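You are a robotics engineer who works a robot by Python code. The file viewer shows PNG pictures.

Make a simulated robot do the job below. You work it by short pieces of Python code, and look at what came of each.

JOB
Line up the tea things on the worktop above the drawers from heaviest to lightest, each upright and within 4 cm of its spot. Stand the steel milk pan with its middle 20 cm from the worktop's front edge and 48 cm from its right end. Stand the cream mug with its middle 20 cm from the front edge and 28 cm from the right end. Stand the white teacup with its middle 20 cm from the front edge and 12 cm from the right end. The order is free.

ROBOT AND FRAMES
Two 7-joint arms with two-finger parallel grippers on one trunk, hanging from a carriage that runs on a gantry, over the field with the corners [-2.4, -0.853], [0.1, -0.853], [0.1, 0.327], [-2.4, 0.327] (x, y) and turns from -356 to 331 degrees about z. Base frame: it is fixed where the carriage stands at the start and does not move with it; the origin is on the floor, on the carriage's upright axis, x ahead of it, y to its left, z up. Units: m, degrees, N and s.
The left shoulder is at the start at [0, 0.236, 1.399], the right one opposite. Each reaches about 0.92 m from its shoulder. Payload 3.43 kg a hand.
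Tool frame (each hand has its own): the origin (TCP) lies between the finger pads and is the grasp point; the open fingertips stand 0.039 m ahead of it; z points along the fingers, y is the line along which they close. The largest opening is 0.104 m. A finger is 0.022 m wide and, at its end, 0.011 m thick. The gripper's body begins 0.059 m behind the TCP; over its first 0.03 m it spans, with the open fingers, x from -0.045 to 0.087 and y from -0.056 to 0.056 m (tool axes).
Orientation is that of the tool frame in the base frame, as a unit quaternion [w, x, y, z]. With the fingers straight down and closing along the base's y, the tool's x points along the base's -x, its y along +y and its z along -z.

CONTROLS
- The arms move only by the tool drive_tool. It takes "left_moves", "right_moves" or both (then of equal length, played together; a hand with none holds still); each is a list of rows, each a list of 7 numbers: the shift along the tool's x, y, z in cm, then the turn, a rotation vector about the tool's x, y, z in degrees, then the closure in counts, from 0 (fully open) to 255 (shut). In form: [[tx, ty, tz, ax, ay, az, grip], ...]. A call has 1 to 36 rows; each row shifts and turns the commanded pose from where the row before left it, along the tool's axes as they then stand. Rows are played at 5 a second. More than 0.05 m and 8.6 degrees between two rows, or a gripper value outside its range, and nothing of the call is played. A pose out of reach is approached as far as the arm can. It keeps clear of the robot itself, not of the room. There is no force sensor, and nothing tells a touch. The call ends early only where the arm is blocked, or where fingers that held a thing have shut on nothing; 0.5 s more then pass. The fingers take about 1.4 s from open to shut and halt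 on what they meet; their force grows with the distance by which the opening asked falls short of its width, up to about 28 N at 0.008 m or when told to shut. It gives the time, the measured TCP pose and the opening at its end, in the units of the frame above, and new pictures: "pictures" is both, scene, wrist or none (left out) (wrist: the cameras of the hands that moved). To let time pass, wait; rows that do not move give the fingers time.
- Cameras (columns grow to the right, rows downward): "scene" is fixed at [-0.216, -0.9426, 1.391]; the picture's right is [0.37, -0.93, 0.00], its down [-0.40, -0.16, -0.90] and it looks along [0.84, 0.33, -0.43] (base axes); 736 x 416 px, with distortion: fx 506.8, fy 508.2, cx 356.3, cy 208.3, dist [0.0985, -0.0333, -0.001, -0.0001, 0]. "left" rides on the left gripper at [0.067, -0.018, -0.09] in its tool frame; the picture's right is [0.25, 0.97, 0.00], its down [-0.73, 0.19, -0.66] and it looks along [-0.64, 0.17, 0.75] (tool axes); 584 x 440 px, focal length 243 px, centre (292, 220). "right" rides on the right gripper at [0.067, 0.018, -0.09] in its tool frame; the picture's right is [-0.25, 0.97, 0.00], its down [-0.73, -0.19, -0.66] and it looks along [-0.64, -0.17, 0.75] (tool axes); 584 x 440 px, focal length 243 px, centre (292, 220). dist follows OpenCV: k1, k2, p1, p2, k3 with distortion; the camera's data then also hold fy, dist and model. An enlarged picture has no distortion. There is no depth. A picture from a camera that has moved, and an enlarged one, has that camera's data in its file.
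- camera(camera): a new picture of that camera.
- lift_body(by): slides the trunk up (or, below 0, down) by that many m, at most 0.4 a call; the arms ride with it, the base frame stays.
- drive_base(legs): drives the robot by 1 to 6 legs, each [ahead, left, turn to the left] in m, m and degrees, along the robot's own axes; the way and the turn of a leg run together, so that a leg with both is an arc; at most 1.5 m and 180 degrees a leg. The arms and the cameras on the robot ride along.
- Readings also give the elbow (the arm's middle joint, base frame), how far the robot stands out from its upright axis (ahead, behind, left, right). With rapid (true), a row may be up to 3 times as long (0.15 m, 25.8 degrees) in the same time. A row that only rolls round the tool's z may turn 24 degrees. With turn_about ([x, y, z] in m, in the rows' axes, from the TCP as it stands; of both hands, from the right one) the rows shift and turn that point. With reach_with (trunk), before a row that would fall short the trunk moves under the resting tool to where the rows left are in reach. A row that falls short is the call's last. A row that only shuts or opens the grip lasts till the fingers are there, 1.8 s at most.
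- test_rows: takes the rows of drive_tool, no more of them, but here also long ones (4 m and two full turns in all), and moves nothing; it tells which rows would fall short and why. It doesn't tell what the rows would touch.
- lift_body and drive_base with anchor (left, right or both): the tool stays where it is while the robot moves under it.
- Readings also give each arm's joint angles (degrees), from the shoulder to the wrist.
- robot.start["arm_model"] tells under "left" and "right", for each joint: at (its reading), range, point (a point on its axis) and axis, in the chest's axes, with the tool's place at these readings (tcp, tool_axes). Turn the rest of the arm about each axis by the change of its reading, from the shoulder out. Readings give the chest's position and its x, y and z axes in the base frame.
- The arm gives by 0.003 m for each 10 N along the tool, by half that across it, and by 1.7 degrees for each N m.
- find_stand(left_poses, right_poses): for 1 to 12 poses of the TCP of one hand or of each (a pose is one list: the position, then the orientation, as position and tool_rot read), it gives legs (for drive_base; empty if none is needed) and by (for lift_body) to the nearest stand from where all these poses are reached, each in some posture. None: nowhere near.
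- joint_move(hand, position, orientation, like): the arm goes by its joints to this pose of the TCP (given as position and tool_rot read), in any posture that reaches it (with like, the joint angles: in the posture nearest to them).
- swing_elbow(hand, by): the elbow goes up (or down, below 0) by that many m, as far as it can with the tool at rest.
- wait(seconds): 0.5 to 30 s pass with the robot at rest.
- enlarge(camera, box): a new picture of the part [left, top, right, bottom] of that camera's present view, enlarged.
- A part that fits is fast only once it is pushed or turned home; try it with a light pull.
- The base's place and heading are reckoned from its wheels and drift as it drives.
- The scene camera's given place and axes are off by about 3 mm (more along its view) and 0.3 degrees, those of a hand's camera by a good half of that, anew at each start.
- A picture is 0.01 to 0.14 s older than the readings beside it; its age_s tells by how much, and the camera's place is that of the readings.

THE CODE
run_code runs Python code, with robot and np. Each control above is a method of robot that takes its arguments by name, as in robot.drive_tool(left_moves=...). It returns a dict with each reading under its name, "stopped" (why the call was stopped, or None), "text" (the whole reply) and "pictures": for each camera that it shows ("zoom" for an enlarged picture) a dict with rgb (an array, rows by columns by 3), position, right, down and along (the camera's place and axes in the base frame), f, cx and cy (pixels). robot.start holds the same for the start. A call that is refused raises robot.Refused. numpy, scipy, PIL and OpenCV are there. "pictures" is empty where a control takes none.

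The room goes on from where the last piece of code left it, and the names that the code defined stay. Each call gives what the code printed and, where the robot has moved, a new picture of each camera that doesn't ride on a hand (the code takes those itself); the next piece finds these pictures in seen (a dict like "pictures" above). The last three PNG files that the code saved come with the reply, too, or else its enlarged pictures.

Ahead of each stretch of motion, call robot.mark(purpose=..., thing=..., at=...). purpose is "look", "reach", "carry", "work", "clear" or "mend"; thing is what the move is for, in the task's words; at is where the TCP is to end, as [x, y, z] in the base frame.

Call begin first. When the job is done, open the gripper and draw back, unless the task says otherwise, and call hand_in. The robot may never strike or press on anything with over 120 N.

Request:
begin()

```text
The code runs in /workdir/runs/start0.
time_s: 0.0
left_position: [0.4686, -0.0804, 1.0962]
left_tool_rot: [0.001, 0.0, 1.0, 0.001]
left_finger_gap: 0.1039
left_joint angles: [-33.9, 27.3, 18.0, 72.7, 105.9, 163.7, 139.8]
left_elbow: [0.1791, 0.1175, 1.1677]
right_position: [0.3366, -0.4016, 1.1296]
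right_tool_rot: [0.0, 0.0, 1.0, 0.001]
right_finger_gap: 0.104
right_joint angles: [26.3, -46.1, 91.5, 72.7, 105.8, 163.9, 79.6]
right_elbow: [0.0208, -0.2468, 1.1962]
trunk travel left (down, up): [-0.412, 0.228]
robot x, y, heading: [-0.0006, -0.003, 0.1]
stands out: [0.532, 0.194, 0.334, 0.468]
chest position: [0.0001, -0.0004, 1.3995]
chest axes: [[1.0, 0.0, 0.0], [0.0, 1.0, 0.0], [0.0, 0.0, 1.0]]
at 0 s; pictures: scene
```

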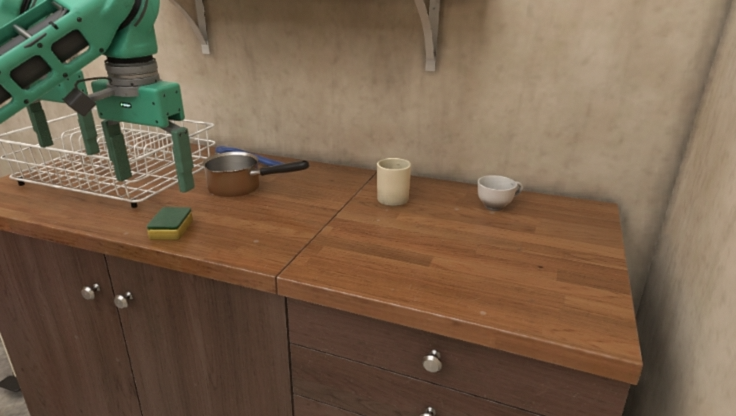

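```python
from PIL import Image
import cv2
print({k:v for k,v in robot.start.items() if k not in ('pictures','text')})
sc=robot.start['pictures']['scene']
print({k:v for k,v in sc.items() if k!='rgb'})
L=robot.camera(camera='left')['pictures']['left']
R=robot.camera(camera='right')['pictures']['right']
Image.fromarray(L['rgb']).save('L.png');Image.fromarray(R['rgb']).save('R.png')
Image.fromarray(sc['rgb']).resize((1472,832),Image.LANCZOS).save('S.png')
for p in (L,R): print({k:v for k,v in p.items() if k!='rgb'})
```

```text
{'stopped': None, 'time_s': 0.0, 'left_position': [0.4686, -0.0804, 1.0962], 'left_tool_rot': [0.001, 0.0, 1.0, 0.001], 'left_finger_gap': 0.1039, 'left_joint angles': [-33.9, 27.3, 18.0, 72.7, 105.9, 163.7, 139.8], 'left_elbow': [0.1791, 0.1175, 1.1677], 'right_position': [0.3366, -0.4016, 1.1296], 'right_tool_rot': [0.0, 0.0, 1.0, 0.001], 'right_finger_gap': 0.104, 'right_joint angles': [26.3, -46.1, 91.5, 72.7, 105.8, 163.9, 79.6], 'right_elbow': [0.0208, -0.2468, 1.1962], 'trunk travel left (down, up)': [-0.412, 0.228], 'robot x, y, heading': [-0.0006, -0.003, 0.1], 'stands out': [0.532, 0.194, 0.334, 0.468], 'chest position': [0.0001, -0.0004, 1.3995], 'chest axes': [[1.0, 0.0, 0.0], [0.0, 1.0, 0.0], [0.0, 0.0, 1.0]], 'arm_model': {'left': {'at': [-33.88, 27.29, 18.04, 72.68, 105.95, 163.73, 139.83], 'range': [[-107.0, 107.0], [-66.0, 124.0], [-26.0, 95.0], [2.0, 147.0], [-164.0, 164.0], [-164.0, 164.0], [-172.0, 172.0]], 'point': [[0.0, 0.2359, 0.1028], [0.0, 0.2359, 0.0], [0.0616, 0.1946, -0.1437], [0.1789, 0.1158, -0.2307], [0.2819, 0.0466, -0.2072], [0.4696, -0.0794, -0.0869], [0.4696, -0.0794, -0.1569]], 'axis': [[0.0, 0.0, 1.0], [-0.5575, -0.8302, 0.0], [-0.5575, -0.8302, 0.0], [-0.5575, -0.8302, 0.0], [-0.7329, 0.4922, -0.4697], [-0.5586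, 0.6617, 0.5001], [-0.0001, 0.0, 1.0]], 'slides': [False, False, False, False, False, False, False], 'tcp': [0.4696, -0.0794, -0.3014], 'tool_axes': [[-1.0, 0.0001, -0.0001], [0.0001, 1.0, 0.0], [0.0001, 0.0, -1.0]]}, 'right': {'at': [26.29, -46.14, 91.49, 72.71, 105.83, 163.86, 79.55], 'range': [[-107.0, 107.0], [-66.0, 124.0], [-26.0, 95.0], [2.0, 147.0], [-164.0, 164.0], [-164.0, 164.0], [-172.0, 172.0]], 'point': [[0.0, -0.2359, 0.1028], [0.0, -0.2359, 0.0], [-0.1045, -0.1843, -0.112], [0.0222, -0.2469, -0.199], [0.1334, -0.3018, -0.1754], [0.336, -0.4019, -0.0549], [0.3361, -0.4019, -0.1249]], 'axis': [[0.0, 0.0, -1.0], [-0.4428, -0.8966, 0.0], [-0.4428, -0.8966, 0.0], [-0.4428, -0.8966, 0.0], [0.7912, -0.3908, 0.4704], [0.8517, -0.1572, -0.4999], [0.0003, 0.0, -1.0]], 'slides': [False, False, False, False, False, False, False], 'tcp': [0.3361, -0.4019, -0.2694], 'tool_axes': [[-1.0, 0.0002, -0.0003], [0.0002, 1.0, 0.0], [0.0003, 0.0, -1.0]]}}}
{'position': array([-0.216 , -0.9426,  1.391 ]), 'right': array([ 0.3702, -0.9289,  0.    ]), 'down': array([-0.4015, -0.16  , -0.9018]), 'along': array([ 0.8377,  0.3339, -0.4322]), 'f': 506.8, 'cx': 356.3, 'cy': 208.3, 'fy': 508.2, 'dist': array([ 0.0985, -0.0333, -0.001 , -0.0001,  0.    ]), 'model': 'radial', 'age_s': 0.027}
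{'position': array([ 0.4035, -0.0988,  1.187 ]), 'right': array([-0.2548,  0.967 , -0.0012]), 'down': array([0.7289, 0.1929, 0.6569]), 'along': array([ 0.6355,  0.1665, -0.754 ]), 'f': 243.0, 'cx': 292.0, 'cy': 220.0, 'age_s': 0.037}
{'position': array([ 0.2687, -0.3849,  1.2194]), 'right': array([ 2.539e-01,  9.672e-01, -1.000e-04]), 'down': array([ 0.7276, -0.1909,  0.6589]), 'along': array([ 0.6373, -0.1673, -0.7522]), 'f': 243.0, 'cx': 292.0, 'cy': 220.0, 'age_s': 0.048}
at 0 s; pictures: L.png, R.png, S.png
```

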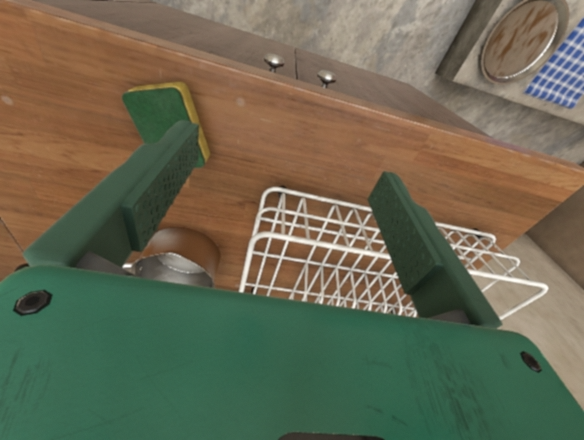

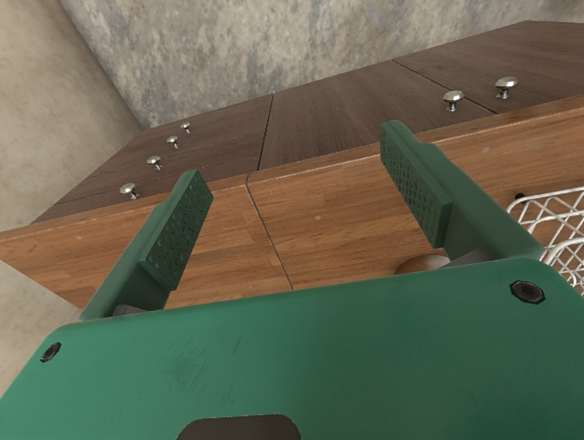

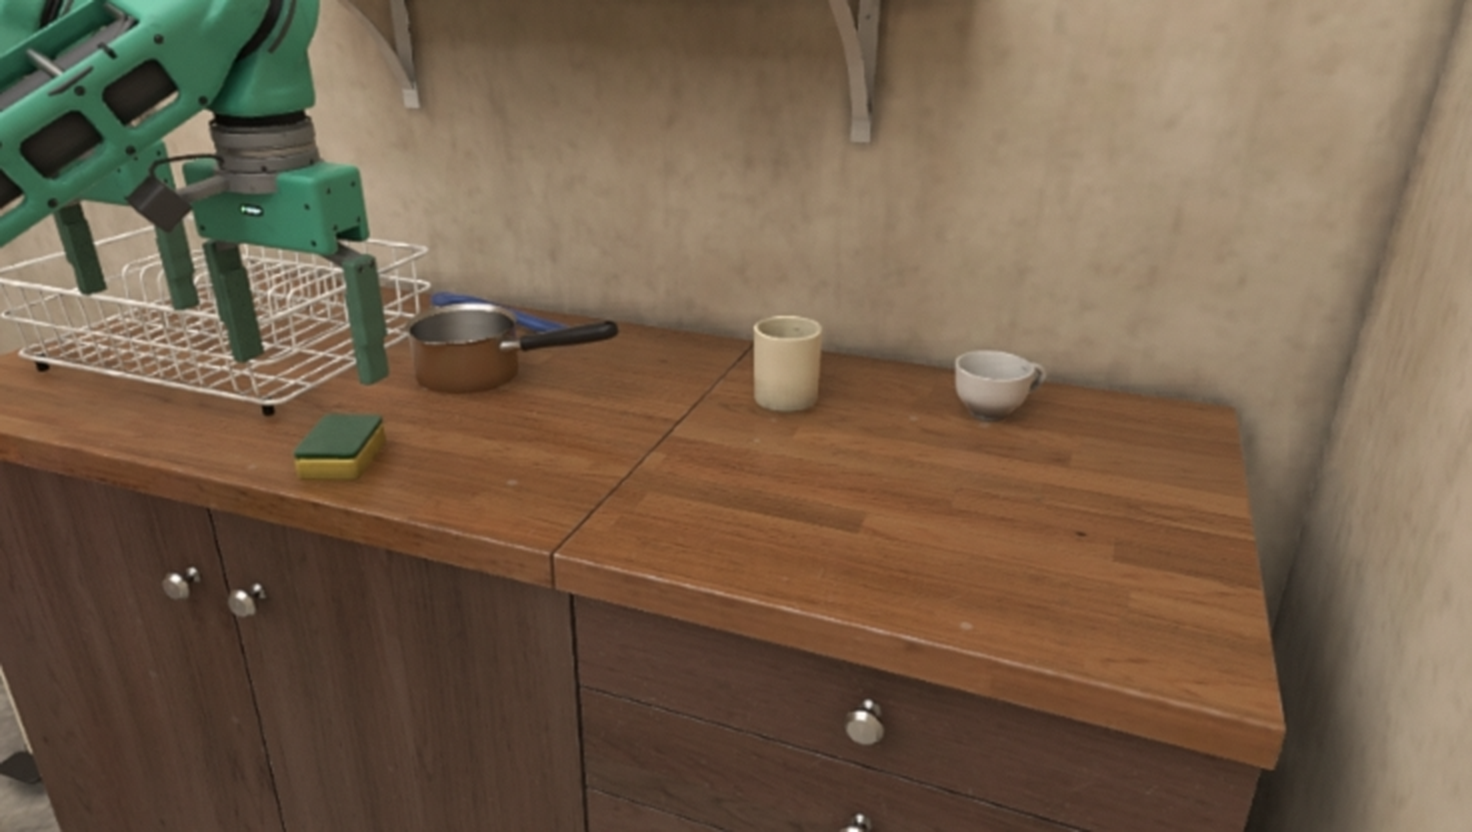

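```python
Z={}
for n,b in dict(pan=[195,130,320,210],mug=[355,145,435,215],cup=[460,160,540,220]).items():
    r=robot.enlarge(camera='scene',box=b); Z[n]=r['pictures']['zoom']
    print(n,Z[n]['rgb'].shape,{k:v for k,v in Z[n].items() if k!='rgb'})
    Image.fromarray(Z[n]['rgb']).save(n+'.png')
```

```text
pan (416, 736, 3) {'position': array([-0.216 , -0.9426,  1.391 ]), 'right': array([ 0.3702, -0.9289,  0.    ]), 'down': array([-0.4015, -0.16  , -0.9018]), 'along': array([ 0.8377,  0.3339, -0.4322]), 'f': 2649.7, 'cx': 880.1, 'cy': 406.8, 'age_s': 0.027}
mug (416, 736, 3) {'position': array([-0.216 , -0.9426,  1.391 ]), 'right': array([ 0.3702, -0.9289,  0.    ]), 'down': array([-0.4015, -0.16  , -0.9018]), 'along': array([ 0.8377,  0.3339, -0.4322]), 'f': 3026.9, 'cx': 137.2, 'cy': 376.1, 'age_s': 0.027}
cup (416, 736, 3) {'position': array([-0.216 , -0.9426,  1.391 ]), 'right': array([ 0.3702, -0.9289,  0.    ]), 'down': array([-0.4015, -0.16  , -0.9018]), 'along': array([ 0.8377,  0.3339, -0.4322]), 'f': 3538.7, 'cx': -626.1, 'cy': 334.5, 'age_s': 0.027}
at 0 s; pictures: pan.png, mug.png, cup.png
```

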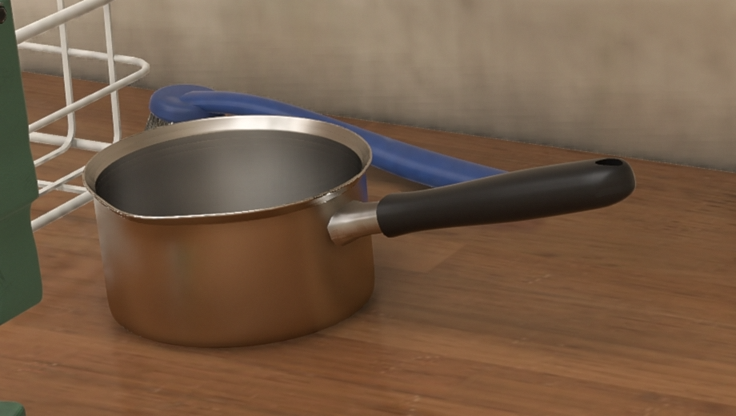

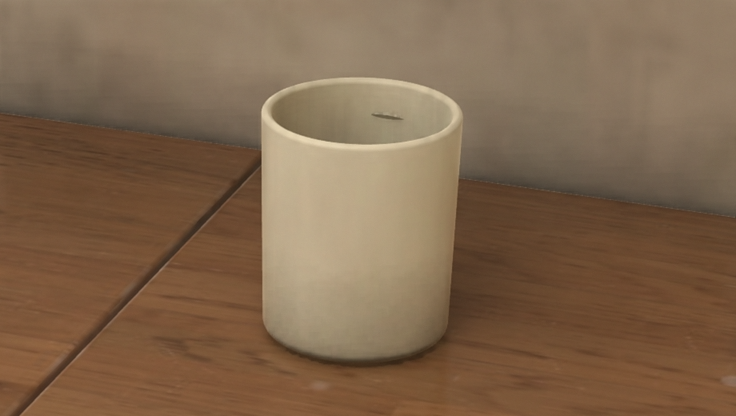

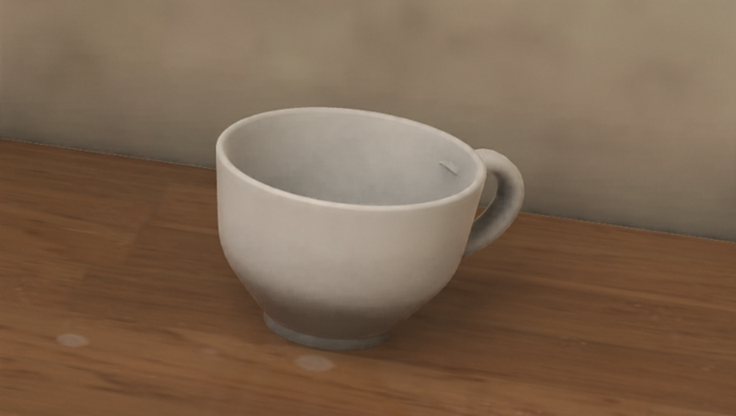

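```python
def ray(c,u,v):
    if 'dist' in c and c['dist'] is not None:
        K=np.array([[c['f'],0,c['cx']],[0,c['fy'],c['cy']],[0,0,1]])
        x,y=cv2.undistortPoints(np.array([[[u,v]]],float),K,np.array(c['dist']))[0,0]
    else:
        x,y=(u-c['cx'])/c['f'],(v-c['cy'])/c['f']
    d=x*np.array(c['right'])+y*np.array(c['down'])+np.array(c['along'])
    return np.array(c['position']),d/np.linalg.norm(d)
def proj(c,P):
    P=np.atleast_2d(P)-np.array(c['position'])
    z=P@c['along'];x=P@c['right']/z;y=P@c['down']/z
    fy=c.get('fy',c['f'])
    if 'dist' in c:
        k1,k2,p1,p2,k3=c['dist'];r2=x*x+y*y;k=1+k1*r2+k2*r2*r2
        x,y=x*k+2*p1*x*y+p2*(r2+2*x*x),y*k+p1*(r2+2*y*y)+2*p2*x*y
    return np.c_[c['f']*x+c['cx'],fy*y+c['cy']]
def tri(*obs):
    A=np.zeros((3,3));b=np.zeros(3);rs=[ray(*o) for o in obs]
    for p,d in rs:
        M=np.eye(3)-np.outer(d,d);A+=M;b+=M@p
    X=np.linalg.solve(A,b)
    return X.round(4),[round(float(np.linalg.norm(np.cross(X-p,d))),4) for p,d in rs]
def onz(c,u,v,z):
    p,d=ray(c,u,v);return p+d*(z-p[2])/d[2]
print(tri((sc,276.5,276.5),(R,247,183)))
print(tri((sc,256,241),(R,318,217),(L,8,100)))
print(tri((sc,121,301),(R,454,97),(L,274,60)))
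print(tri((sc,88.5,292),(R,505,84),(L,326,76)))
print(tri((sc,134,206),(R,520,195),(L,281,187)))
for n,b in dict(fr=[560,300,680,400],seam=[230,230,340,310],br=[560,170,680,250]).items():
    r=robot.enlarge(camera='scene',box=b); Z[n]=r['pictures']['zoom']
    Image.fromarray(Z[n]['rgb']).save(n+'.png')
```

```text
(array([ 0.4633, -0.5137,  0.8736]), [0.0001, 0.0001])
(array([ 0.5684, -0.409 ,  0.8724]), [0.0035, 0.004, 0.0027])
(array([ 0.4725, -0.1117,  0.7099]), [0.0047, 0.0041, 0.0011])
(array([ 0.4726, -0.0212,  0.71  ]), [0.0056, 0.0056, 0.0011])
(array([ 0.603 , -0.0633,  0.8767]), [0.0043, 0.0035, 0.0019])
at 0 s; pictures: fr.png, seam.png, br.png
```

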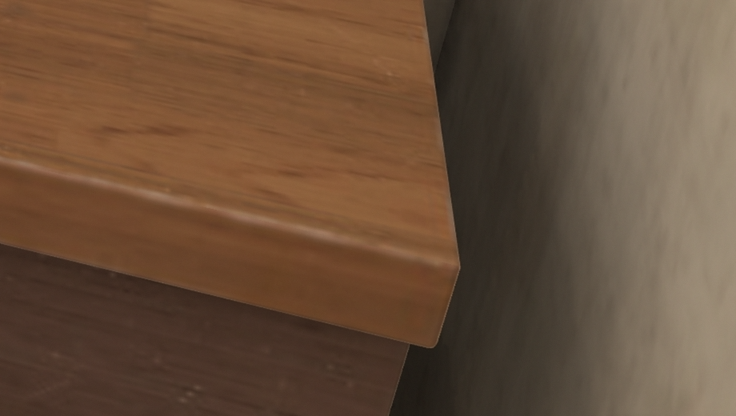

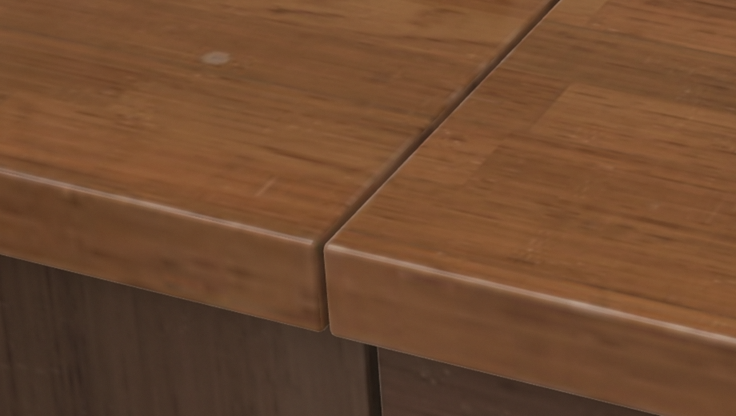

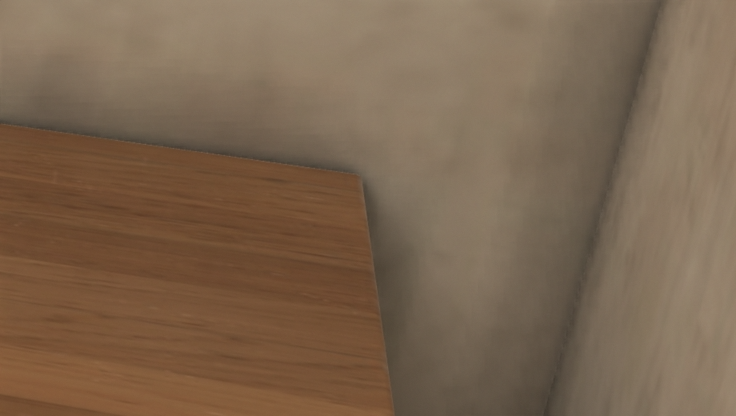

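```python
H=0.873
print('fr',onz(Z['fr'],458,266,H),'seam',onz(Z['seam'],322,245,H),'br',onz(Z['br'],361,175,H),'seamback',onz(Z['mug'],262,152,H))
print('left',onz(sc,0,218,H))
for u,v in [(247,183),(292,290),(0,239),(583,109),(0,258),(80,307)]: print('R',onz(R,u,v,H))
for u,v in [(30,6),(583,175)]: print('L',onz(L,u,v,H))
from scipy.optimize import least_squares
def circ(c,r,z,n=360):
    t=np.linspace(0,2*np.pi,n);return np.c_[c[0]+r*np.cos(t),c[1]+r*np.sin(t),np.full(n,z)]
def fit(cam,rim,bot,x0):
    def f(p):
        e=[np.linalg.norm(onz(cam,u,v,H+p[3])[:2]-p[:2])-p[2] for u,v in rim]
        e+=[np.linalg.norm(onz(cam,u,v,H)[:2]-p[:2])-p[4] for u,v in bot]
        return e
    s=least_squares(f,x0);return s.x.round(4),np.round(s.fun,4)
print('mug',fit(Z['mug'],[(262,110),(463,117),(360,77),(362,149),(290,138),(435,140),(295,86),(430,89)],[(355,366),(290,351),(420,353),(268,333),(445,335)],[.9,-.6,.04,.1,.04]))
print('cup',fit(Z['cup'],[(216,149),(486,173),(320,107),(370,210),(260,188),(450,202),(250,116),(430,127)],[(264,320),(335,350),(290,341),(375,346),(388,336)],[.9,-.8,.04,.06,.02]))
print('pan',fit(Z['pan'],[(83,177),(372,155),(240,115),(240,217),(320,198),(150,131),(320,121),(100,200)],[(230,347),(160,340),(310,333),(118,320),(367,300)],[.8,-.2,.07,.07,.07]))
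```

```text
fr [ 0.4635266  -1.10628227  0.873     ] seam [ 0.46222369 -0.51404178  0.873     ] br [ 1.03913294 -1.10546964  0.873     ] seamback [ 1.0352044  -0.50679645  0.873     ]
left [0.4522786  0.16428844 0.873     ]
R [ 0.46353334 -0.51384659  0.873     ]
R [ 0.79033665 -0.52181816  0.873     ]
R [ 0.46109109 -1.04968217  0.873     ]
R [ 0.46898034 -0.03032612  0.873     ]
R [ 0.50672552 -1.11041684  0.873     ]
R [ 0.72252012 -1.10926504  0.873     ]
L [ 0.46678792 -0.34552297  0.873     ]
L [0.47344956 0.36259201 0.873     ]
mug (array([ 0.8643, -0.608 ,  0.0401,  0.0936,  0.0364]), array([-0.0004, -0.0002,  0.001 , -0.0002,  0.0009, -0.0001, -0.0006,
       -0.0003,  0.001 , -0.0004, -0.0012, -0.0001,  0.0007]))
cup (array([ 0.9163, -0.8411,  0.044 ,  0.0614,  0.0209]), array([-0.0007,  0.0001,  0.0007,  0.0002, -0.    ,  0.0003,  0.0001,
       -0.0007,  0.0002, -0.0001,  0.    ,  0.0002, -0.0003]))
pan (array([ 0.7905, -0.202 ,  0.07  ,  0.0689,  0.0624]), array([-0.0013, -0.002 ,  0.0023,  0.0026, -0.0005, -0.0007,  0.0001,
       -0.0005,  0.0007, -0.0008, -0.0002,  0.0005, -0.0002]))
at 0 s; pictures: none, as the robot has not moved
```

```python
def onx(c,u,v,x):
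    p,d=ray(c,u,v);return p+d*(x-p[0])/d[0]
def ony(c,u,v,y):
    p,d=ray(c,u,v);return p+d*(y-p[1])/d[1]
b1=onx(sc,430,70,1.03);b2=onx(sc,205,53,1.03);print(b1,b2)
print(ony(sc,418,0,b1[1]),ony(sc,174,0,b2[1]),onx(sc,435,0,1.03))
print('corner',onx(sc,728,10,1.04),onx(sc,650,270,1.04))
pc=np.array([0.7905,-0.202])
p,d=ray(Z['pan'],337,225)
for t in np.arange(1.2,1.4,.0005):
    X=p+t*d
    if np.linalg.norm(X[:2]-pc)<0.065: print('root',X,np.degrees(np.arctan2(*(X[:2]-pc)[::-1])));break
for a in (-90,-95,-100,-105,-110,-115):
    n=np.array([-np.sin(np.radians(a)),np.cos(np.radians(a)),0]);o=[]
    for u,v in [(337,225),(385,216),(500,198),(633,178)]:
        p,d=ray(Z['pan'],u,v);t=(np.r_[pc,0]-p)@n/(d@n);X=p+t*d;o.append((round(np.linalg.norm(X[:2]-pc),3),round(X[2]-H,3)))
    print(a,np.array(o).tolist())
print('brush',onz(Z['pan'],165,125,H),onz(Z['pan'],500,185,H+.01))
print('sponge',[onz(sc,u/2,v/2,H+.03).round(3) for u,v in [(296,457),(353,457),(382,416),(330,413)]])
r=robot.enlarge(camera='left',box=[100,200,240,305]);Z['Lpan']=r['pictures']['zoom'];Image.fromarray(Z['Lpan']['rgb']).save('a.png')
r=robot.enlarge(camera='scene',box=[140,0,520,110]);Z['shelf']=r['pictures']['zoom'];Image.fromarray(Z['shelf']['rgb']).save('b.png')
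```

```text
[ 1.03       -0.63935571  1.15512773] [1.03       0.01742884 1.15432412]
[ 0.88624555 -0.63935571  1.3181789 ] [0.93618913 0.01742884 1.29519289] [ 1.03       -0.63980638  1.30929777]
corner [ 1.04       -1.20079776  1.29281353] [ 1.04       -1.20466683  0.71326415]
root [ 0.7815966  -0.2661294   0.92298552] -97.90412722189568
-90 [[0.058, 0.046], [0.086, 0.054], [0.149, 0.073], [0.219, 0.092]]
-95 [[0.062, 0.048], [0.091, 0.058], [0.158, 0.079], [0.23, 0.101]]
-100 [[0.067, 0.051], [0.098, 0.062], [0.169, 0.086], [0.245, 0.11]]
-105 [[0.073, 0.055], [0.107, 0.067], [0.183, 0.094], [0.263, 0.121]]
-110 [[0.082, 0.059], [0.119, 0.073], [0.202, 0.103], [0.287, 0.134]]
-115 [[0.094, 0.064], [0.136, 0.081], [0.226, 0.115], [0.318, 0.149]]
brush [ 0.98621156 -0.01592739  0.873     ] [ 0.94921652 -0.25824941  0.883     ]
sponge [array([ 0.485, -0.208,  0.903]), array([ 0.506, -0.261,  0.903]), array([ 0.596, -0.226,  0.903]), array([ 0.581, -0.169,  0.903])]
at 0 s; pictures: a.png, b.png
```

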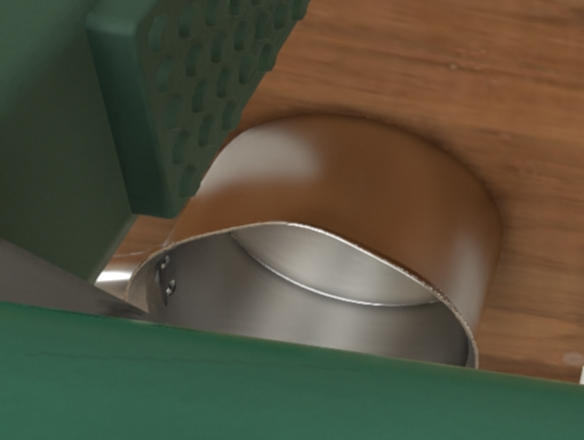

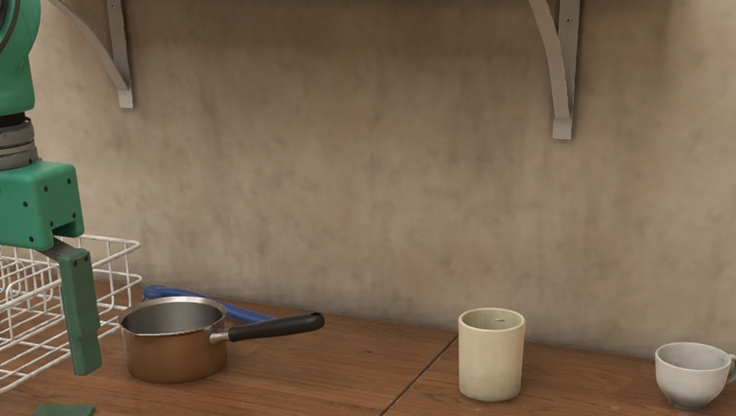

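```python
from scipy.spatial.transform import Rotation as Rot, Slerp
def q2R(q): return Rot.from_quat([q[1],q[2],q[3],q[0]])
def R2q(r): x,y,z,w=r.as_quat();return [w,x,y,z]
D=q2R([0,0,1,0])
def ori(yaw,tilt=0,side=0):
    # tilt: fingertips lean ahead; side: fingertips lean to tool +y
    return Rot.from_euler('z',yaw,degrees=True)*Rot.from_euler('x',side,degrees=True)*Rot.from_euler('y',-tilt,degrees=True)*D
print(ori(0,20,0).as_matrix().round(2),ori(0,0,5).as_matrix().round(2))
M=robot.start['arm_model']['right']
def fk(q):
    Rm=np.eye(3);t=np.zeros(3);pts=[]
    for i in range(7):
        p=np.array(M['point'][i]);pts.append(Rm@p+t)
        Ri=Rot.from_rotvec(np.array(M['axis'][i])*np.radians(q[i]-M['at'][i])).as_matrix()
        t=t+Rm@(p-Ri@p);Rm=Rm@Ri
    return Rm@np.array(M['tcp'])+t,Rm@np.array(M['tool_axes']).T,np.array(pts)
def ik(P,Rt,base,q0):
    Rb=Rot.from_euler('z',base[2],degrees=True).as_matrix();o=np.array([base[0],base[1],1.3995])
    Pl=Rb.T@(P-o);Rl=Rb.T@Rt.as_matrix();rg=np.array(M['range'])
    def f(q):
        p,r,_=fk(q);return np.r_[(p-Pl)*100,Rot.from_matrix(r@Rl.T).as_rotvec()*30,(q-q0)*.002]
    s=least_squares(f,np.clip(q0,rg[:,0]+.1,rg[:,1]-.1),bounds=(rg[:,0],rg[:,1]))
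    pts=fk(s.x)[2]@Rb.T+o
    return s.x,np.linalg.norm(s.fun[:6]),pts
poses=[([.825,-.257,.938],ori(32,6,4)),([.656,-.693,.938],ori(-5,6,4)),([.864,-.608,.95],ori(0,18)),([.662,-.828,.95],ori(-10,18)),([.916,-.841,.93],ori(-15,18)),([.662,-.988,.93],ori(-25,18))]
q=np.array(M['at'])
for P,r in poses:
    q,e,pts=ik(np.array(P),r,(0.095,-0.48,60),q);print(q.round(0),round(e,3),'elbow',pts[3].round(2),'wrist',pts[5].round(2),np.linalg.norm(pts[5]-pts[1]).round(3))
print(robot.find_stand(right_poses=[list(P)+R2q(r) for P,r in poses]))
```

```text
[[-0.94  0.    0.34]
 [ 0.    1.    0.  ]
 [-0.34  0.   -0.94]] [[-1.    0.    0.  ]
 [ 0.    1.    0.09]
 [ 0.    0.09 -1.  ]]
[ 28.  27.  28.  33. 153. 100. 149.] 0.003 elbow [ 0.49 -0.48  1.2 ] wrist [ 0.81 -0.28  1.15] 0.653
[ 78. -34.  43.  92. 145. 119. 128.] 0.001 elbow [ 0.27 -0.59  1.11] wrist [ 0.63 -0.71  1.15] 0.429
[ 61.   1.  32.  67. 150.  99. 148.] 0.001 elbow [ 0.42 -0.6   1.12] wrist [ 0.8  -0.61  1.15] 0.556
[ 96. -27.  37.  93. 155. 106. 121.] 0.001 elbow [ 0.29 -0.59  1.1 ] wrist [ 0.6  -0.82  1.15] 0.443
[ 82.  30.  15.  46. 157.  86. 147.] 0.002 elbow [ 0.5  -0.68  1.17] wrist [ 0.85 -0.82  1.13] 0.653
[107.  -1.  25.  77. 153. 101. 127.] 2.087 elbow [ 0.36 -0.67  1.1 ] wrist [ 0.62 -0.94  1.13] 0.54
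{'stopped': None, 'text': 'legs: [[0.0998, -0.525, 0.0], [0.0, 0.0, 60.0]]\nby: -0.2', 'legs': [[0.0998, -0.525, 0.0], [0.0, 0.0, 60.0]], 'by': -0.2, 'pictures': {}}
at 0 s; pictures: scene
```

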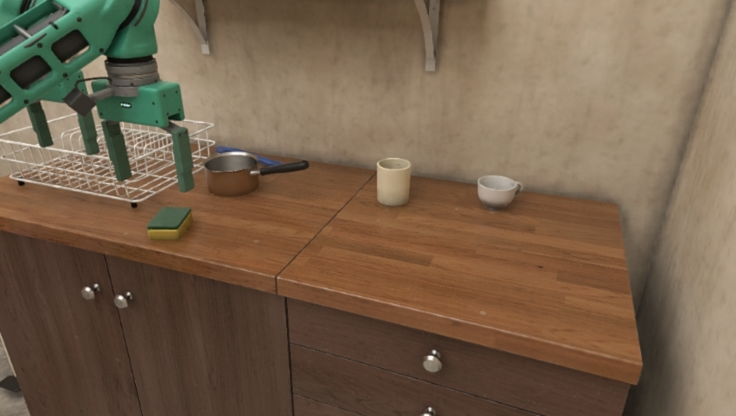

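```python
poses=[([.78,-.29,1.03],ori(32,6,4)),([.825,-.257,.938],ori(32,6,4)),([.656,-.693,.938],ori(-5,6,4)),([.656,-.693,1.02],ori(-5,6,4)),([.84,-.608,1.03],ori(0,18)),([.864,-.608,.95],ori(0,18)),([.662,-.828,.95],ori(-15,18)),([.916,-.841,.93],ori(-20,20)),([.662,-.988,.93],ori(-40,20))]
for base in [(0.098,-0.475,55),(0.098,-0.46,50),(0.098,-0.49,57)]:
  q=np.array(M['at']);print(base)
  for P,r in poses:
    q,e,pts=ik(np.array(P),r,base,q);print(q.round(0),round(e,3),'elbow',pts[3].round(2),'wrist',pts[5].round(2),np.linalg.norm(pts[5]-pts[1]).round(3))
```

```text
(0.098, -0.475, 55)
[ 23.  11.  47.  46. 142. 122. 139.] 0.002 elbow [ 0.45 -0.51  1.19] wrist [ 0.77 -0.31  1.24] 0.583
[ 23.  33.  24.  31. 154.  98. 150.] 0.001 elbow [ 0.5  -0.48  1.21] wrist [ 0.81 -0.28  1.15] 0.666
[ 71. -31.  40.  94. 144. 120. 130.] 0.001 elbow [ 0.27 -0.6   1.11] wrist [ 0.63 -0.71  1.15] 0.433
[ 71. -35.  52.  95. 134. 137. 120.] 0.001 elbow [ 0.28 -0.61  1.12] wrist [ 0.63 -0.71  1.23] 0.392
[ 55.  -3.  41.  74. 142. 114. 143.] 0.001 elbow [ 0.41 -0.61  1.13] wrist [ 0.77 -0.61  1.23] 0.51
[ 55.   3.  32.  66. 150.  99. 150.] 0.0 elbow [ 0.42 -0.61  1.13] wrist [ 0.8  -0.61  1.15] 0.563
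[ 88. -27.  37.  94. 153. 104. 129.] 0.001 elbow [ 0.28 -0.61  1.1 ] wrist [ 0.6  -0.81  1.15] 0.441
[ 75.  29.  15.  47. 156.  84. 156.] 0.002 elbow [ 0.49 -0.69  1.17] wrist [ 0.85 -0.82  1.13] 0.65
[101.  -4.  25.  80. 153.  97. 144.] 0.001 elbow [ 0.35 -0.67  1.1 ] wrist [ 0.61 -0.94  1.13] 0.529
(0.098, -0.46, 50)
[ 19.  14.  45.  44. 143. 120. 139.] 0.002 elbow [ 0.45 -0.51  1.19] wrist [ 0.77 -0.31  1.24] 0.594
[ 18.  38.  19.  28. 155.  95. 151.] 0.002 elbow [ 0.5  -0.48  1.22] wrist [ 0.81 -0.28  1.15] 0.676
[ 65. -27.  37.  93. 144. 121. 130.] 0.001 elbow [ 0.27 -0.61  1.1 ] wrist [ 0.63 -0.71  1.15] 0.443
[ 65. -31.  50.  94. 133. 138. 120.] 0.001 elbow [ 0.28 -0.61  1.12] wrist [ 0.63 -0.71  1.23] 0.402
[ 50.   0.  38.  73. 142. 114. 143.] 0.001 elbow [ 0.41 -0.61  1.13] wrist [ 0.77 -0.61  1.23] 0.522
[ 50.   6.  29.  64. 150.  98. 150.] 0.0 elbow [ 0.42 -0.61  1.13] wrist [ 0.8  -0.61  1.15] 0.574
[ 82. -24.  34.  93. 152. 105. 130.] 0.001 elbow [ 0.28 -0.61  1.1 ] wrist [ 0.6  -0.81  1.15] 0.449
[ 70.  33.  11.  45. 156.  82. 157.] 0.002 elbow [ 0.49 -0.69  1.17] wrist [ 0.85 -0.82  1.13] 0.661
[ 95.  -2.  22.  80. 152.  97. 145.] 0.001 elbow [ 0.34 -0.67  1.1 ] wrist [ 0.61 -0.94  1.13] 0.536
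(0.098, -0.49, 57)
[ 24.  11.  47.  46. 142. 121. 140.] 0.002 elbow [ 0.45 -0.52  1.19] wrist [ 0.77 -0.31  1.24] 0.584
[ 24.  33.  24.  31. 154.  97. 151.] 0.001 elbow [ 0.5  -0.49  1.21] wrist [ 0.81 -0.28  1.15] 0.666
[ 72. -32.  39.  95. 144. 120. 131.] 0.001 elbow [ 0.27 -0.61  1.11] wrist [ 0.63 -0.71  1.15] 0.427
[ 72. -36.  52.  97. 134. 137. 121.] 0.001 elbow [ 0.28 -0.61  1.12] wrist [ 0.63 -0.71  1.23] 0.386
[ 56.  -4.  41.  75. 142. 115. 143.] 0.001 elbow [ 0.41 -0.62  1.13] wrist [ 0.77 -0.61  1.23] 0.506
[ 56.   2.  32.  67. 149.  99. 151.] 0.0 elbow [ 0.42 -0.62  1.12] wrist [ 0.8  -0.61  1.15] 0.559
[ 89. -28.  36.  96. 153. 104. 130.] 0.001 elbow [ 0.28 -0.61  1.1 ] wrist [ 0.6  -0.81  1.15] 0.434
[ 77.  26.  16.  49. 155.  85. 156.] 0.002 elbow [ 0.49 -0.69  1.16] wrist [ 0.85 -0.82  1.13] 0.644
[103.  -6.  25.  82. 153.  97. 144.] 0.001 elbow [ 0.34 -0.67  1.1 ] wrist [ 0.61 -0.94  1.13] 0.521
at 0 s; pictures: none, as the robot has not moved
```

```python
th=np.radians(55);V=np.array([[np.sin(th),-(1-np.cos(th))],[1-np.cos(th),np.sin(th)]])/th
al=np.linalg.solve(V,[0.095,-0.47]);print(al)
robot.mark(purpose='reach',thing='steel milk pan',at=[0.825,-0.257,0.938])
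st=robot.drive_base(legs=[[float(al[0]),float(al[1]),55]])
print(st['text'])
R1=robot.camera(camera='right')['pictures']['right'];Image.fromarray(R1['rgb']).resize((1168,880),Image.LANCZOS).save('R.png')
L1=robot.camera(camera='left')['pictures']['left'];Image.fromarray(L1['rgb']).save('L.png')
```

```text
[-0.13799331 -0.47893919]
time_s: 3.1
left_position: [0.4302, -0.1335, 1.098]
left_tool_rot: [0.0, -0.46, 0.888, 0.0]
left_finger_gap: 0.1039
left_joint angles: [-33.9, 27.3, 18.0, 72.7, 106.0, 163.7, 139.8]
left_elbow: [0.1038, -0.2601, 1.1703]
right_position: [0.6177, -0.4279, 1.1293]
right_tool_rot: [0.0, -0.46, 0.888, -0.001]
right_finger_gap: 0.104
right_joint angles: [26.3, -46.1, 91.5, 72.7, 105.8, 163.9, 79.6]
right_elbow: [0.3087, -0.5965, 1.201]
trunk travel left (down, up): [-0.412, 0.228]
robot x, y, heading: [0.0925, -0.4694, 54.8]
stands out: [0.532, 0.194, 0.334, 0.468]
chest position: [0.0946, -0.4711, 1.3987]
chest axes: [[0.5769, 0.8168, -0.0001], [-0.8168, 0.5769, -0.0002], [-0.0001, 0.0001, 1.0]]
at 3 s; pictures: scene, R.png, L.png
```

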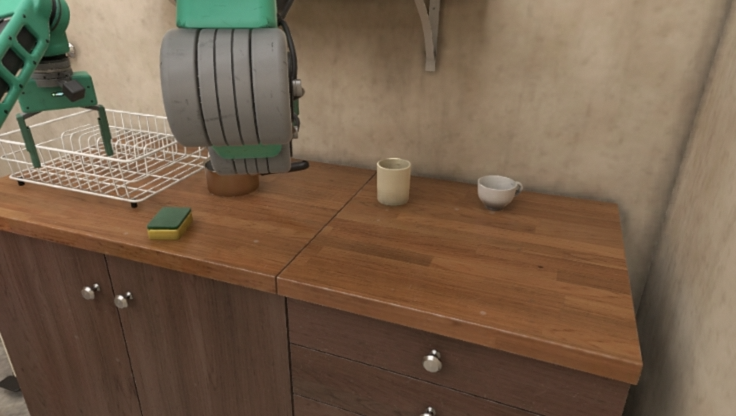

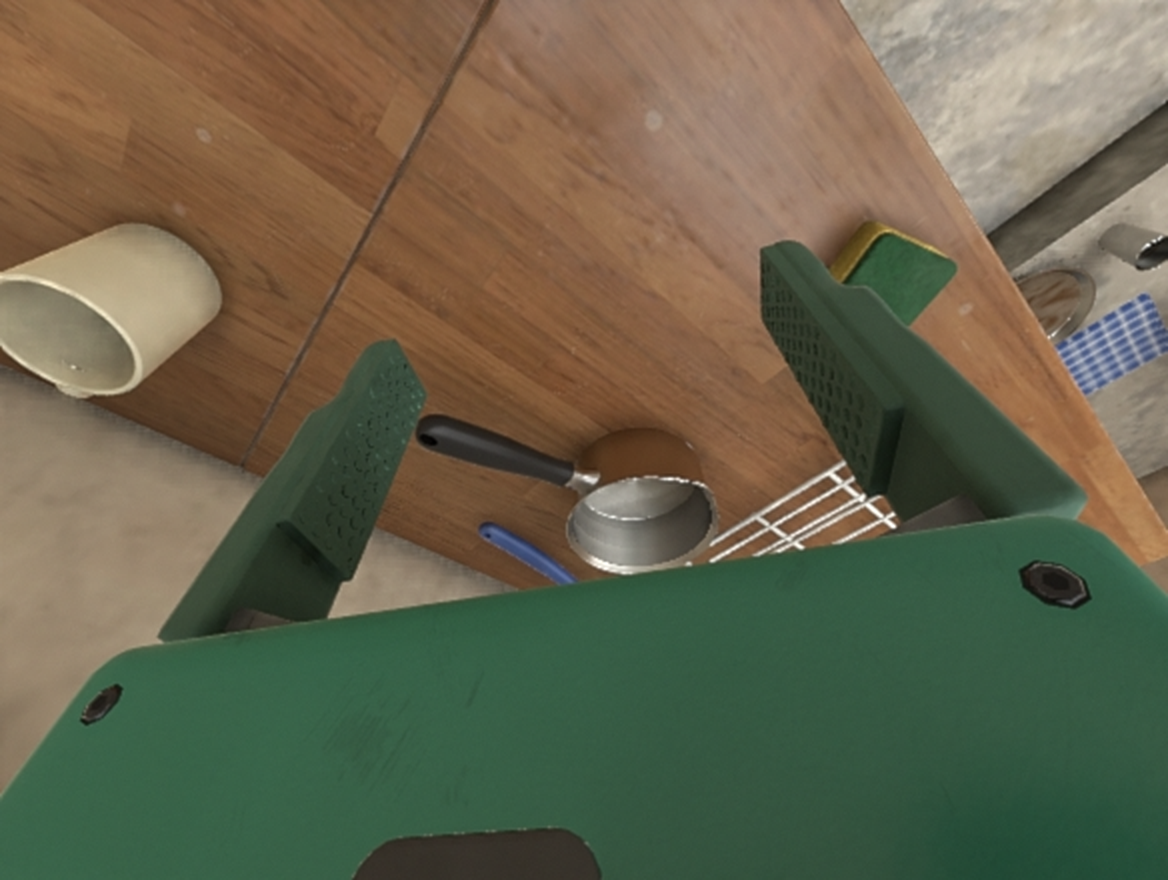

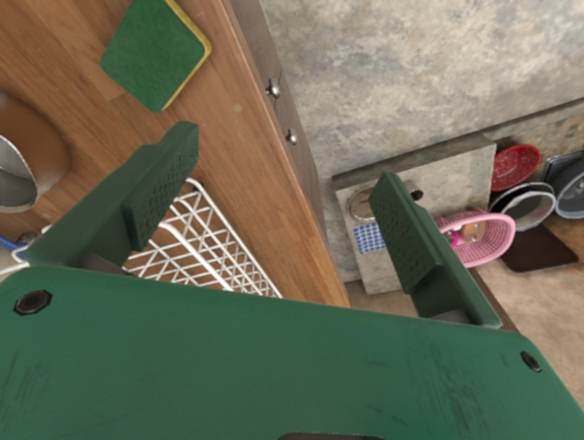

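```python
print('stain',onz(R1,327,60,H),onz(Z['seam'],216,58,H),tri((Z['seam'],216,58),(R1,327,60)))
print('seam',onz(R1,246,0,H),onz(R1,121.5,232,H),'front',onz(R1,421,0,H),onz(R1,583,265,H))
print('tip hole',tri((Z['pan'],609,162),(R1,213.5,220)))
def show(c,name,curves=(),s=1):
    im=cv2.resize(np.ascontiguousarray(c['rgb']),None,fx=s,fy=s,interpolation=cv2.INTER_CUBIC)
    for P in curves:
        for u,v in proj(c,P): 
            if abs(u)<5000 and abs(v)<5000: cv2.circle(im,(int(round(u*s)),int(round(v*s))),1,(255,0,0),-1)
    Image.fromarray(im).save(name)
Z['Rpan']=robot.enlarge(camera='right',box=[200,180,375,310])['pictures']['zoom']
show(Z['Rpan'],'a.png',[circ(pc,.068,H+.069,60),circ(pc,.062,H,60)],2)
Z['Rmug']=robot.enlarge(camera='right',box=[0,100,140,205])['pictures']['zoom']
mc=np.array([.8643,-.608]);cc=np.array([.9163,-.8411])
show(Z['Rmug'],'b.png',[circ(mc,.04,H+.0936,60),circ(mc,.037,H,60)],2)
```

```text
stain [ 0.57376636 -0.41192774  0.873     ] [ 0.56443486 -0.40734422  0.873     ] (array([ 0.5718, -0.4074,  0.8689]), [0.0043, 0.0043])
seam [ 0.59136392 -0.51582018  0.873     ] [ 1.03846656 -0.51732975  0.873     ] front [ 0.47207056 -0.3742717   0.873     ] [0.47584846 0.30837814 0.873     ]
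tip hole (array([ 0.793 , -0.4131,  0.9733]), [0.0051, 0.0051])
at 3 s; pictures: a.png, b.png
```

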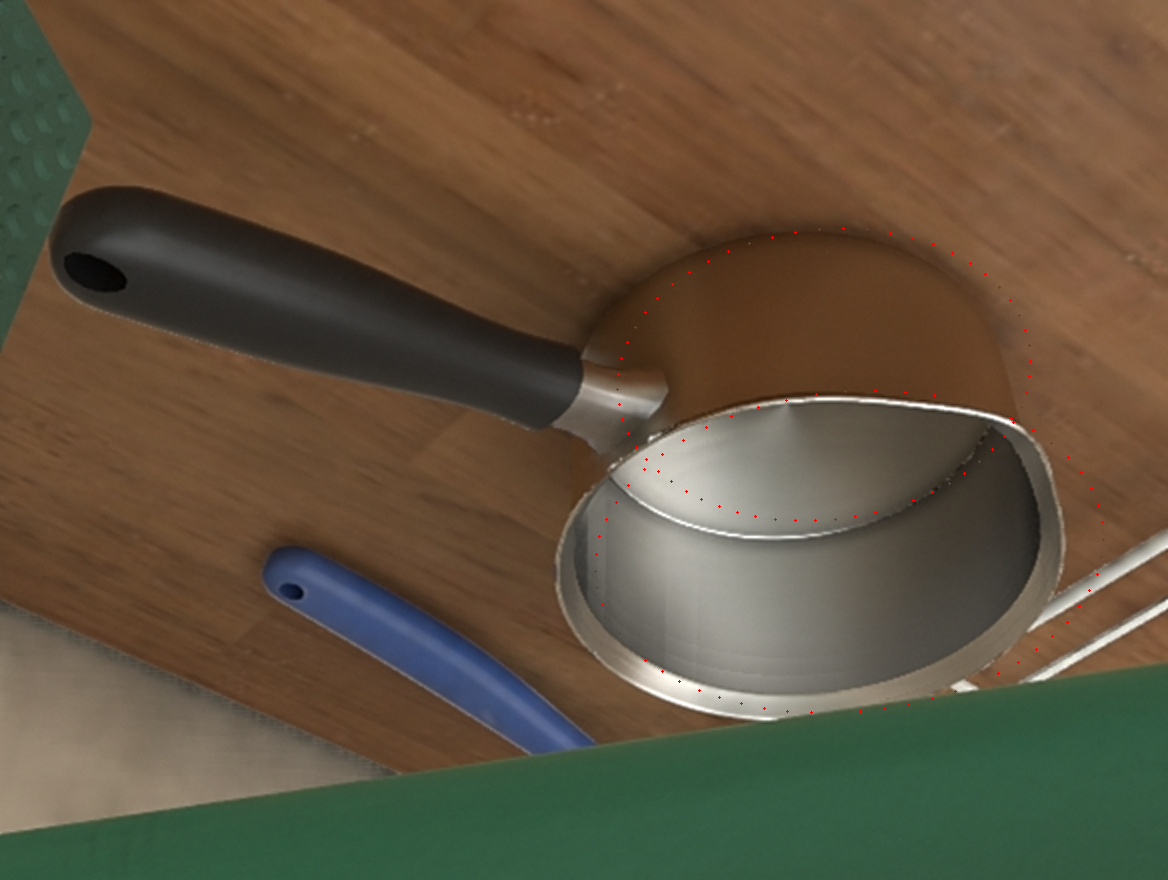

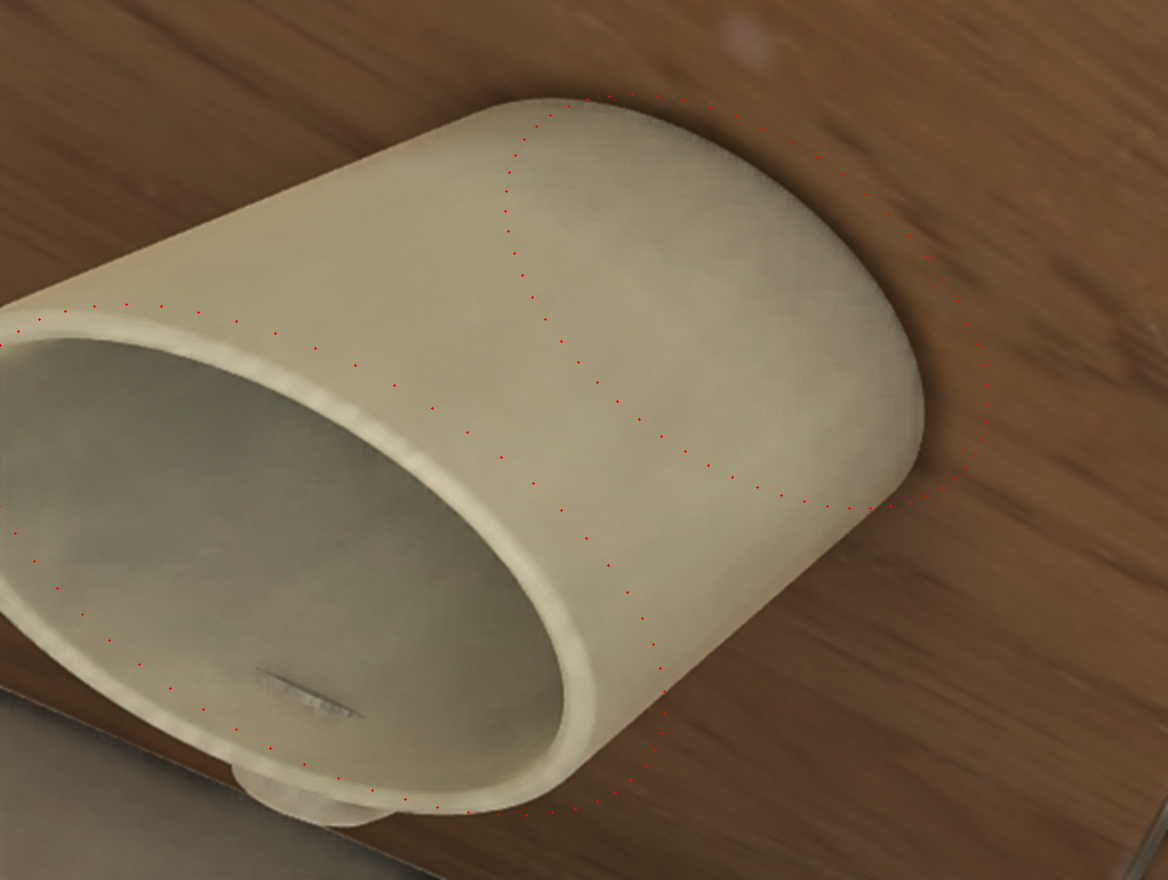

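```python
h=lambda l:[(u/2,v/2) for u,v in l]
for H in (0.873,0.870):
    print(H)
    print('pan',fit(Z['Rpan'],h([(556,575),(580,505),(680,422),(760,399),(600,663),(690,708),(770,720),(1000,660),(1050,595),(1064,540)]),h([(600,332),(690,255),(810,232),(920,258),(990,325)]),[.8,-.2,.07,.07,.07]))
    print('mug',fit(Z['Rmug'],h([(70,309),(250,348),(420,450),(550,585),(597,700),(540,795),(430,815),(200,745),(0,610)]),h([(560,98),(700,135),(830,230),(910,345),(920,450)]),[.9,-.6,.04,.1,.04]))
    print(onz(Z['Rpan'],95/2,272/2,0.973),onz(Z['Rpan'],570/2,390/2,0.93),onz(Z['Rmug'],315/2,815/2,.96))
    print('fr',onz(Z['fr'],458,266,H),'seam',onz(Z['seam'],322,245,H),'br',onz(Z['br'],361,175,H))
H=0.872
```

```text
0.873
pan (array([ 0.7987, -0.2084,  0.0689,  0.0694,  0.0629]), array([-0.0006, -0.0012,  0.0009,  0.0009,  0.0006,  0.0006,  0.0001,
        0.0007, -0.0014, -0.0008, -0.0008,  0.    ,  0.0001,  0.0002,
        0.0005]))
mug (array([ 0.8737, -0.6172,  0.0405,  0.0912,  0.038 ]), array([-0.0007,  0.0006,  0.0002, -0.0002,  0.0001, -0.0003,  0.    ,
       -0.0005,  0.0007, -0.0003,  0.0001, -0.0001,  0.    ,  0.0002]))
[ 0.7967986 -0.4159106  0.973    ] [ 0.79531986 -0.29471381  0.93      ] [ 0.92373871 -0.60910275  0.96      ]
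fr [ 0.4635266  -1.10628227  0.873     ] seam [ 0.46222369 -0.51404178  0.873     ] br [ 1.03913294 -1.10546964  0.873     ]
0.87
pan (array([ 0.8008, -0.2061,  0.0695,  0.07  ,  0.0634]), array([-0.0006, -0.0012,  0.0009,  0.0009,  0.0006,  0.0006,  0.0001,
        0.0007, -0.0014, -0.0008, -0.0009,  0.    ,  0.0001,  0.0002,
        0.0005]))
mug (array([ 0.8763, -0.6184,  0.0409,  0.092 ,  0.0383]), array([-0.0007,  0.0006,  0.0002, -0.0002,  0.0001, -0.0003,  0.    ,
       -0.0005,  0.0008, -0.0003,  0.0001, -0.0001,  0.    ,  0.0002]))
[ 0.7967986 -0.4159106  0.973    ] [ 0.79531986 -0.29471381  0.93      ] [ 0.92373871 -0.60910275  0.96      ]
fr [ 0.46746209 -1.10723024  0.87      ] seam [ 0.46615163 -0.51155978  0.87      ] br [ 1.04640205 -1.1064129   0.87      ]
at 3 s; pictures: none, as the robot has not moved
```

```python
from scipy.interpolate import PchipInterpolator
def G(gap): return float(np.clip(255*(1-gap/0.104),0,255))
cur=dict(p=np.array(st['right_position']),a=np.array([54.8,0,0]),g=0.)
def plan(wps,step=0.035,astep=6,start=None):
    # wps: list of (pos,(yaw,tilt,side),grip); a smooth curve through them, eased at both ends
    c=start or cur
    X=np.array([np.r_[c['p'],c['a'],c['g']]]+[np.r_[p,a,g] for p,a,g in wps],float)
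    d=np.maximum(np.linalg.norm(np.diff(X[:,:3],axis=0),axis=1)/step,np.linalg.norm(np.diff(X[:,3:6],axis=0),axis=1)/astep)
    s=np.r_[0,np.cumsum(d)];f=PchipInterpolator(s,X)
    n=int(np.ceil(s[-1]))+2
    w=np.array([min(1,(i+1)/3,(n-i)/3) for i in range(n)]);Y=f(np.r_[0,np.cumsum(w)]/w.sum()*s[-1])
    rows=[]
    for a,b in zip(Y[:-1],Y[1:]):
        Ra,Rb=ori(*a[3:6]),ori(*b[3:6])
        rows.append([float(v) for v in np.r_[Ra.inv().apply(b[:3]-a[:3])*100,(Ra.inv()*Rb).as_rotvec(degrees=True),np.clip(b[6],0,255)]])
    return rows,dict(p=X[-1,:3],a=X[-1,3:6],g=X[-1,6]),Y
def report():
    print('stopped',st['stopped'],'t',st['time_s'],'pos',st['right_position'],'err',(np.array(st['right_position'])-cur['p']).round(4),'rot err',(q2R(st['right_tool_rot'])*ori(*cur['a']).inv()).as_rotvec(degrees=True).round(1),'gap',st['right_finger_gap'],st['right_joint angles'],st['chest position'])
def go(rows,end):
    global st,cur,Rc
    st=robot.drive_tool(right_moves=rows,pictures='wrist');cur=end;Rc=st['pictures']['right'];report()
    if st['stopped']: print(st['text'])
def grip(g): return [0,0,0,0,0,0,float(g)]
# pad extent
Rt=q2R(robot.start['right_tool_rot']);P0=np.array(robot.start['right_position'])
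for u,v in [(443,205),(380,125),(435,248)]: print(Rt.inv().apply(ony(R,u,v,P0[1]+.052)-P0).round(4))
pc=np.array([.799,-.208]);az=-52
gp=np.r_[pc+.0655*np.array([np.cos(np.radians(az)),np.sin(np.radians(az))]),0.938];ga=(az+90,10,4)
pre=gp-0.068*ori(*ga).apply([0,0,1]);print(gp,pre)
rows,end,Y=plan([([.70,-.365,1.04],(47,5,2),G(.08)),(pre,ga,G(.05))])
print(Y.round(3))
rows2,end2,_=plan([(gp,ga,G(.05))],step=.02,start=end)
print(robot.test_rows(right_moves=rows+rows2)['text'])
```

```text
[ 0.0085  0.0521 -0.0269]
[0.0069 0.0519 0.0487]
[-0.013   0.0521 -0.0268]
[ 0.83932583 -0.2596147   0.938     ] [ 0.83289692 -0.27056558  1.0048038 ]
[[  0.618  -0.428   1.129  54.8     0.      0.      0.   ]
 [  0.624  -0.423   1.12   54.144   0.442   0.177   4.787]
 [  0.636  -0.414   1.101  52.84    1.312   0.525  14.388]
 [  0.655  -0.398   1.076  50.903   2.577   1.031  28.854]
 [  0.676  -0.383   1.055  48.99    3.788   1.515  43.404]
 [  0.699  -0.366   1.041  47.103   4.939   1.975  58.04 ]
 [  0.722  -0.348   1.03   45.239   6.038   2.415  72.758]
 [  0.748  -0.33    1.02   43.396   7.098   2.839  87.551]
 [  0.775  -0.311   1.012  41.574   8.114   3.246 102.422]
 [  0.803  -0.291   1.007  39.775   9.083   3.633 117.372]
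 [  0.823  -0.278   1.005  38.589   9.7     3.88  127.384]
 [  0.833  -0.271   1.005  38.     10.      4.    132.404]]
every row is in reach
at 3 s; pictures: scene
```

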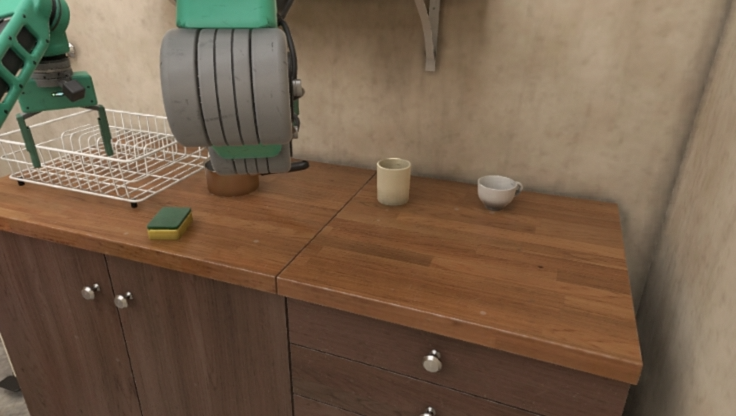

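```python
rows,end,Y=plan([([.70,-.355,1.04],(47,5,2),G(.08)),(pre,ga,G(.05))])
robot.mark(purpose='reach',thing='steel milk pan',at=gp.tolist())
go(rows,end)
show(Rc,'a.png',[circ(pc,.069,.9424,60),circ(pc,.063,.873,60),np.array([gp])],2)
```

```text
stopped None t 6.0 pos [0.8326, -0.2718, 1.005] err [-0.0003 -0.0012  0.0002] rot err [ 0.1  0.  -0. ] gap 0.0485 [24.9, 25.6, 32.9, 40.1, 150.6, 108.3, 138.0] [0.0951, -0.4723, 1.3958]
at 6 s; pictures: scene, a.png
```

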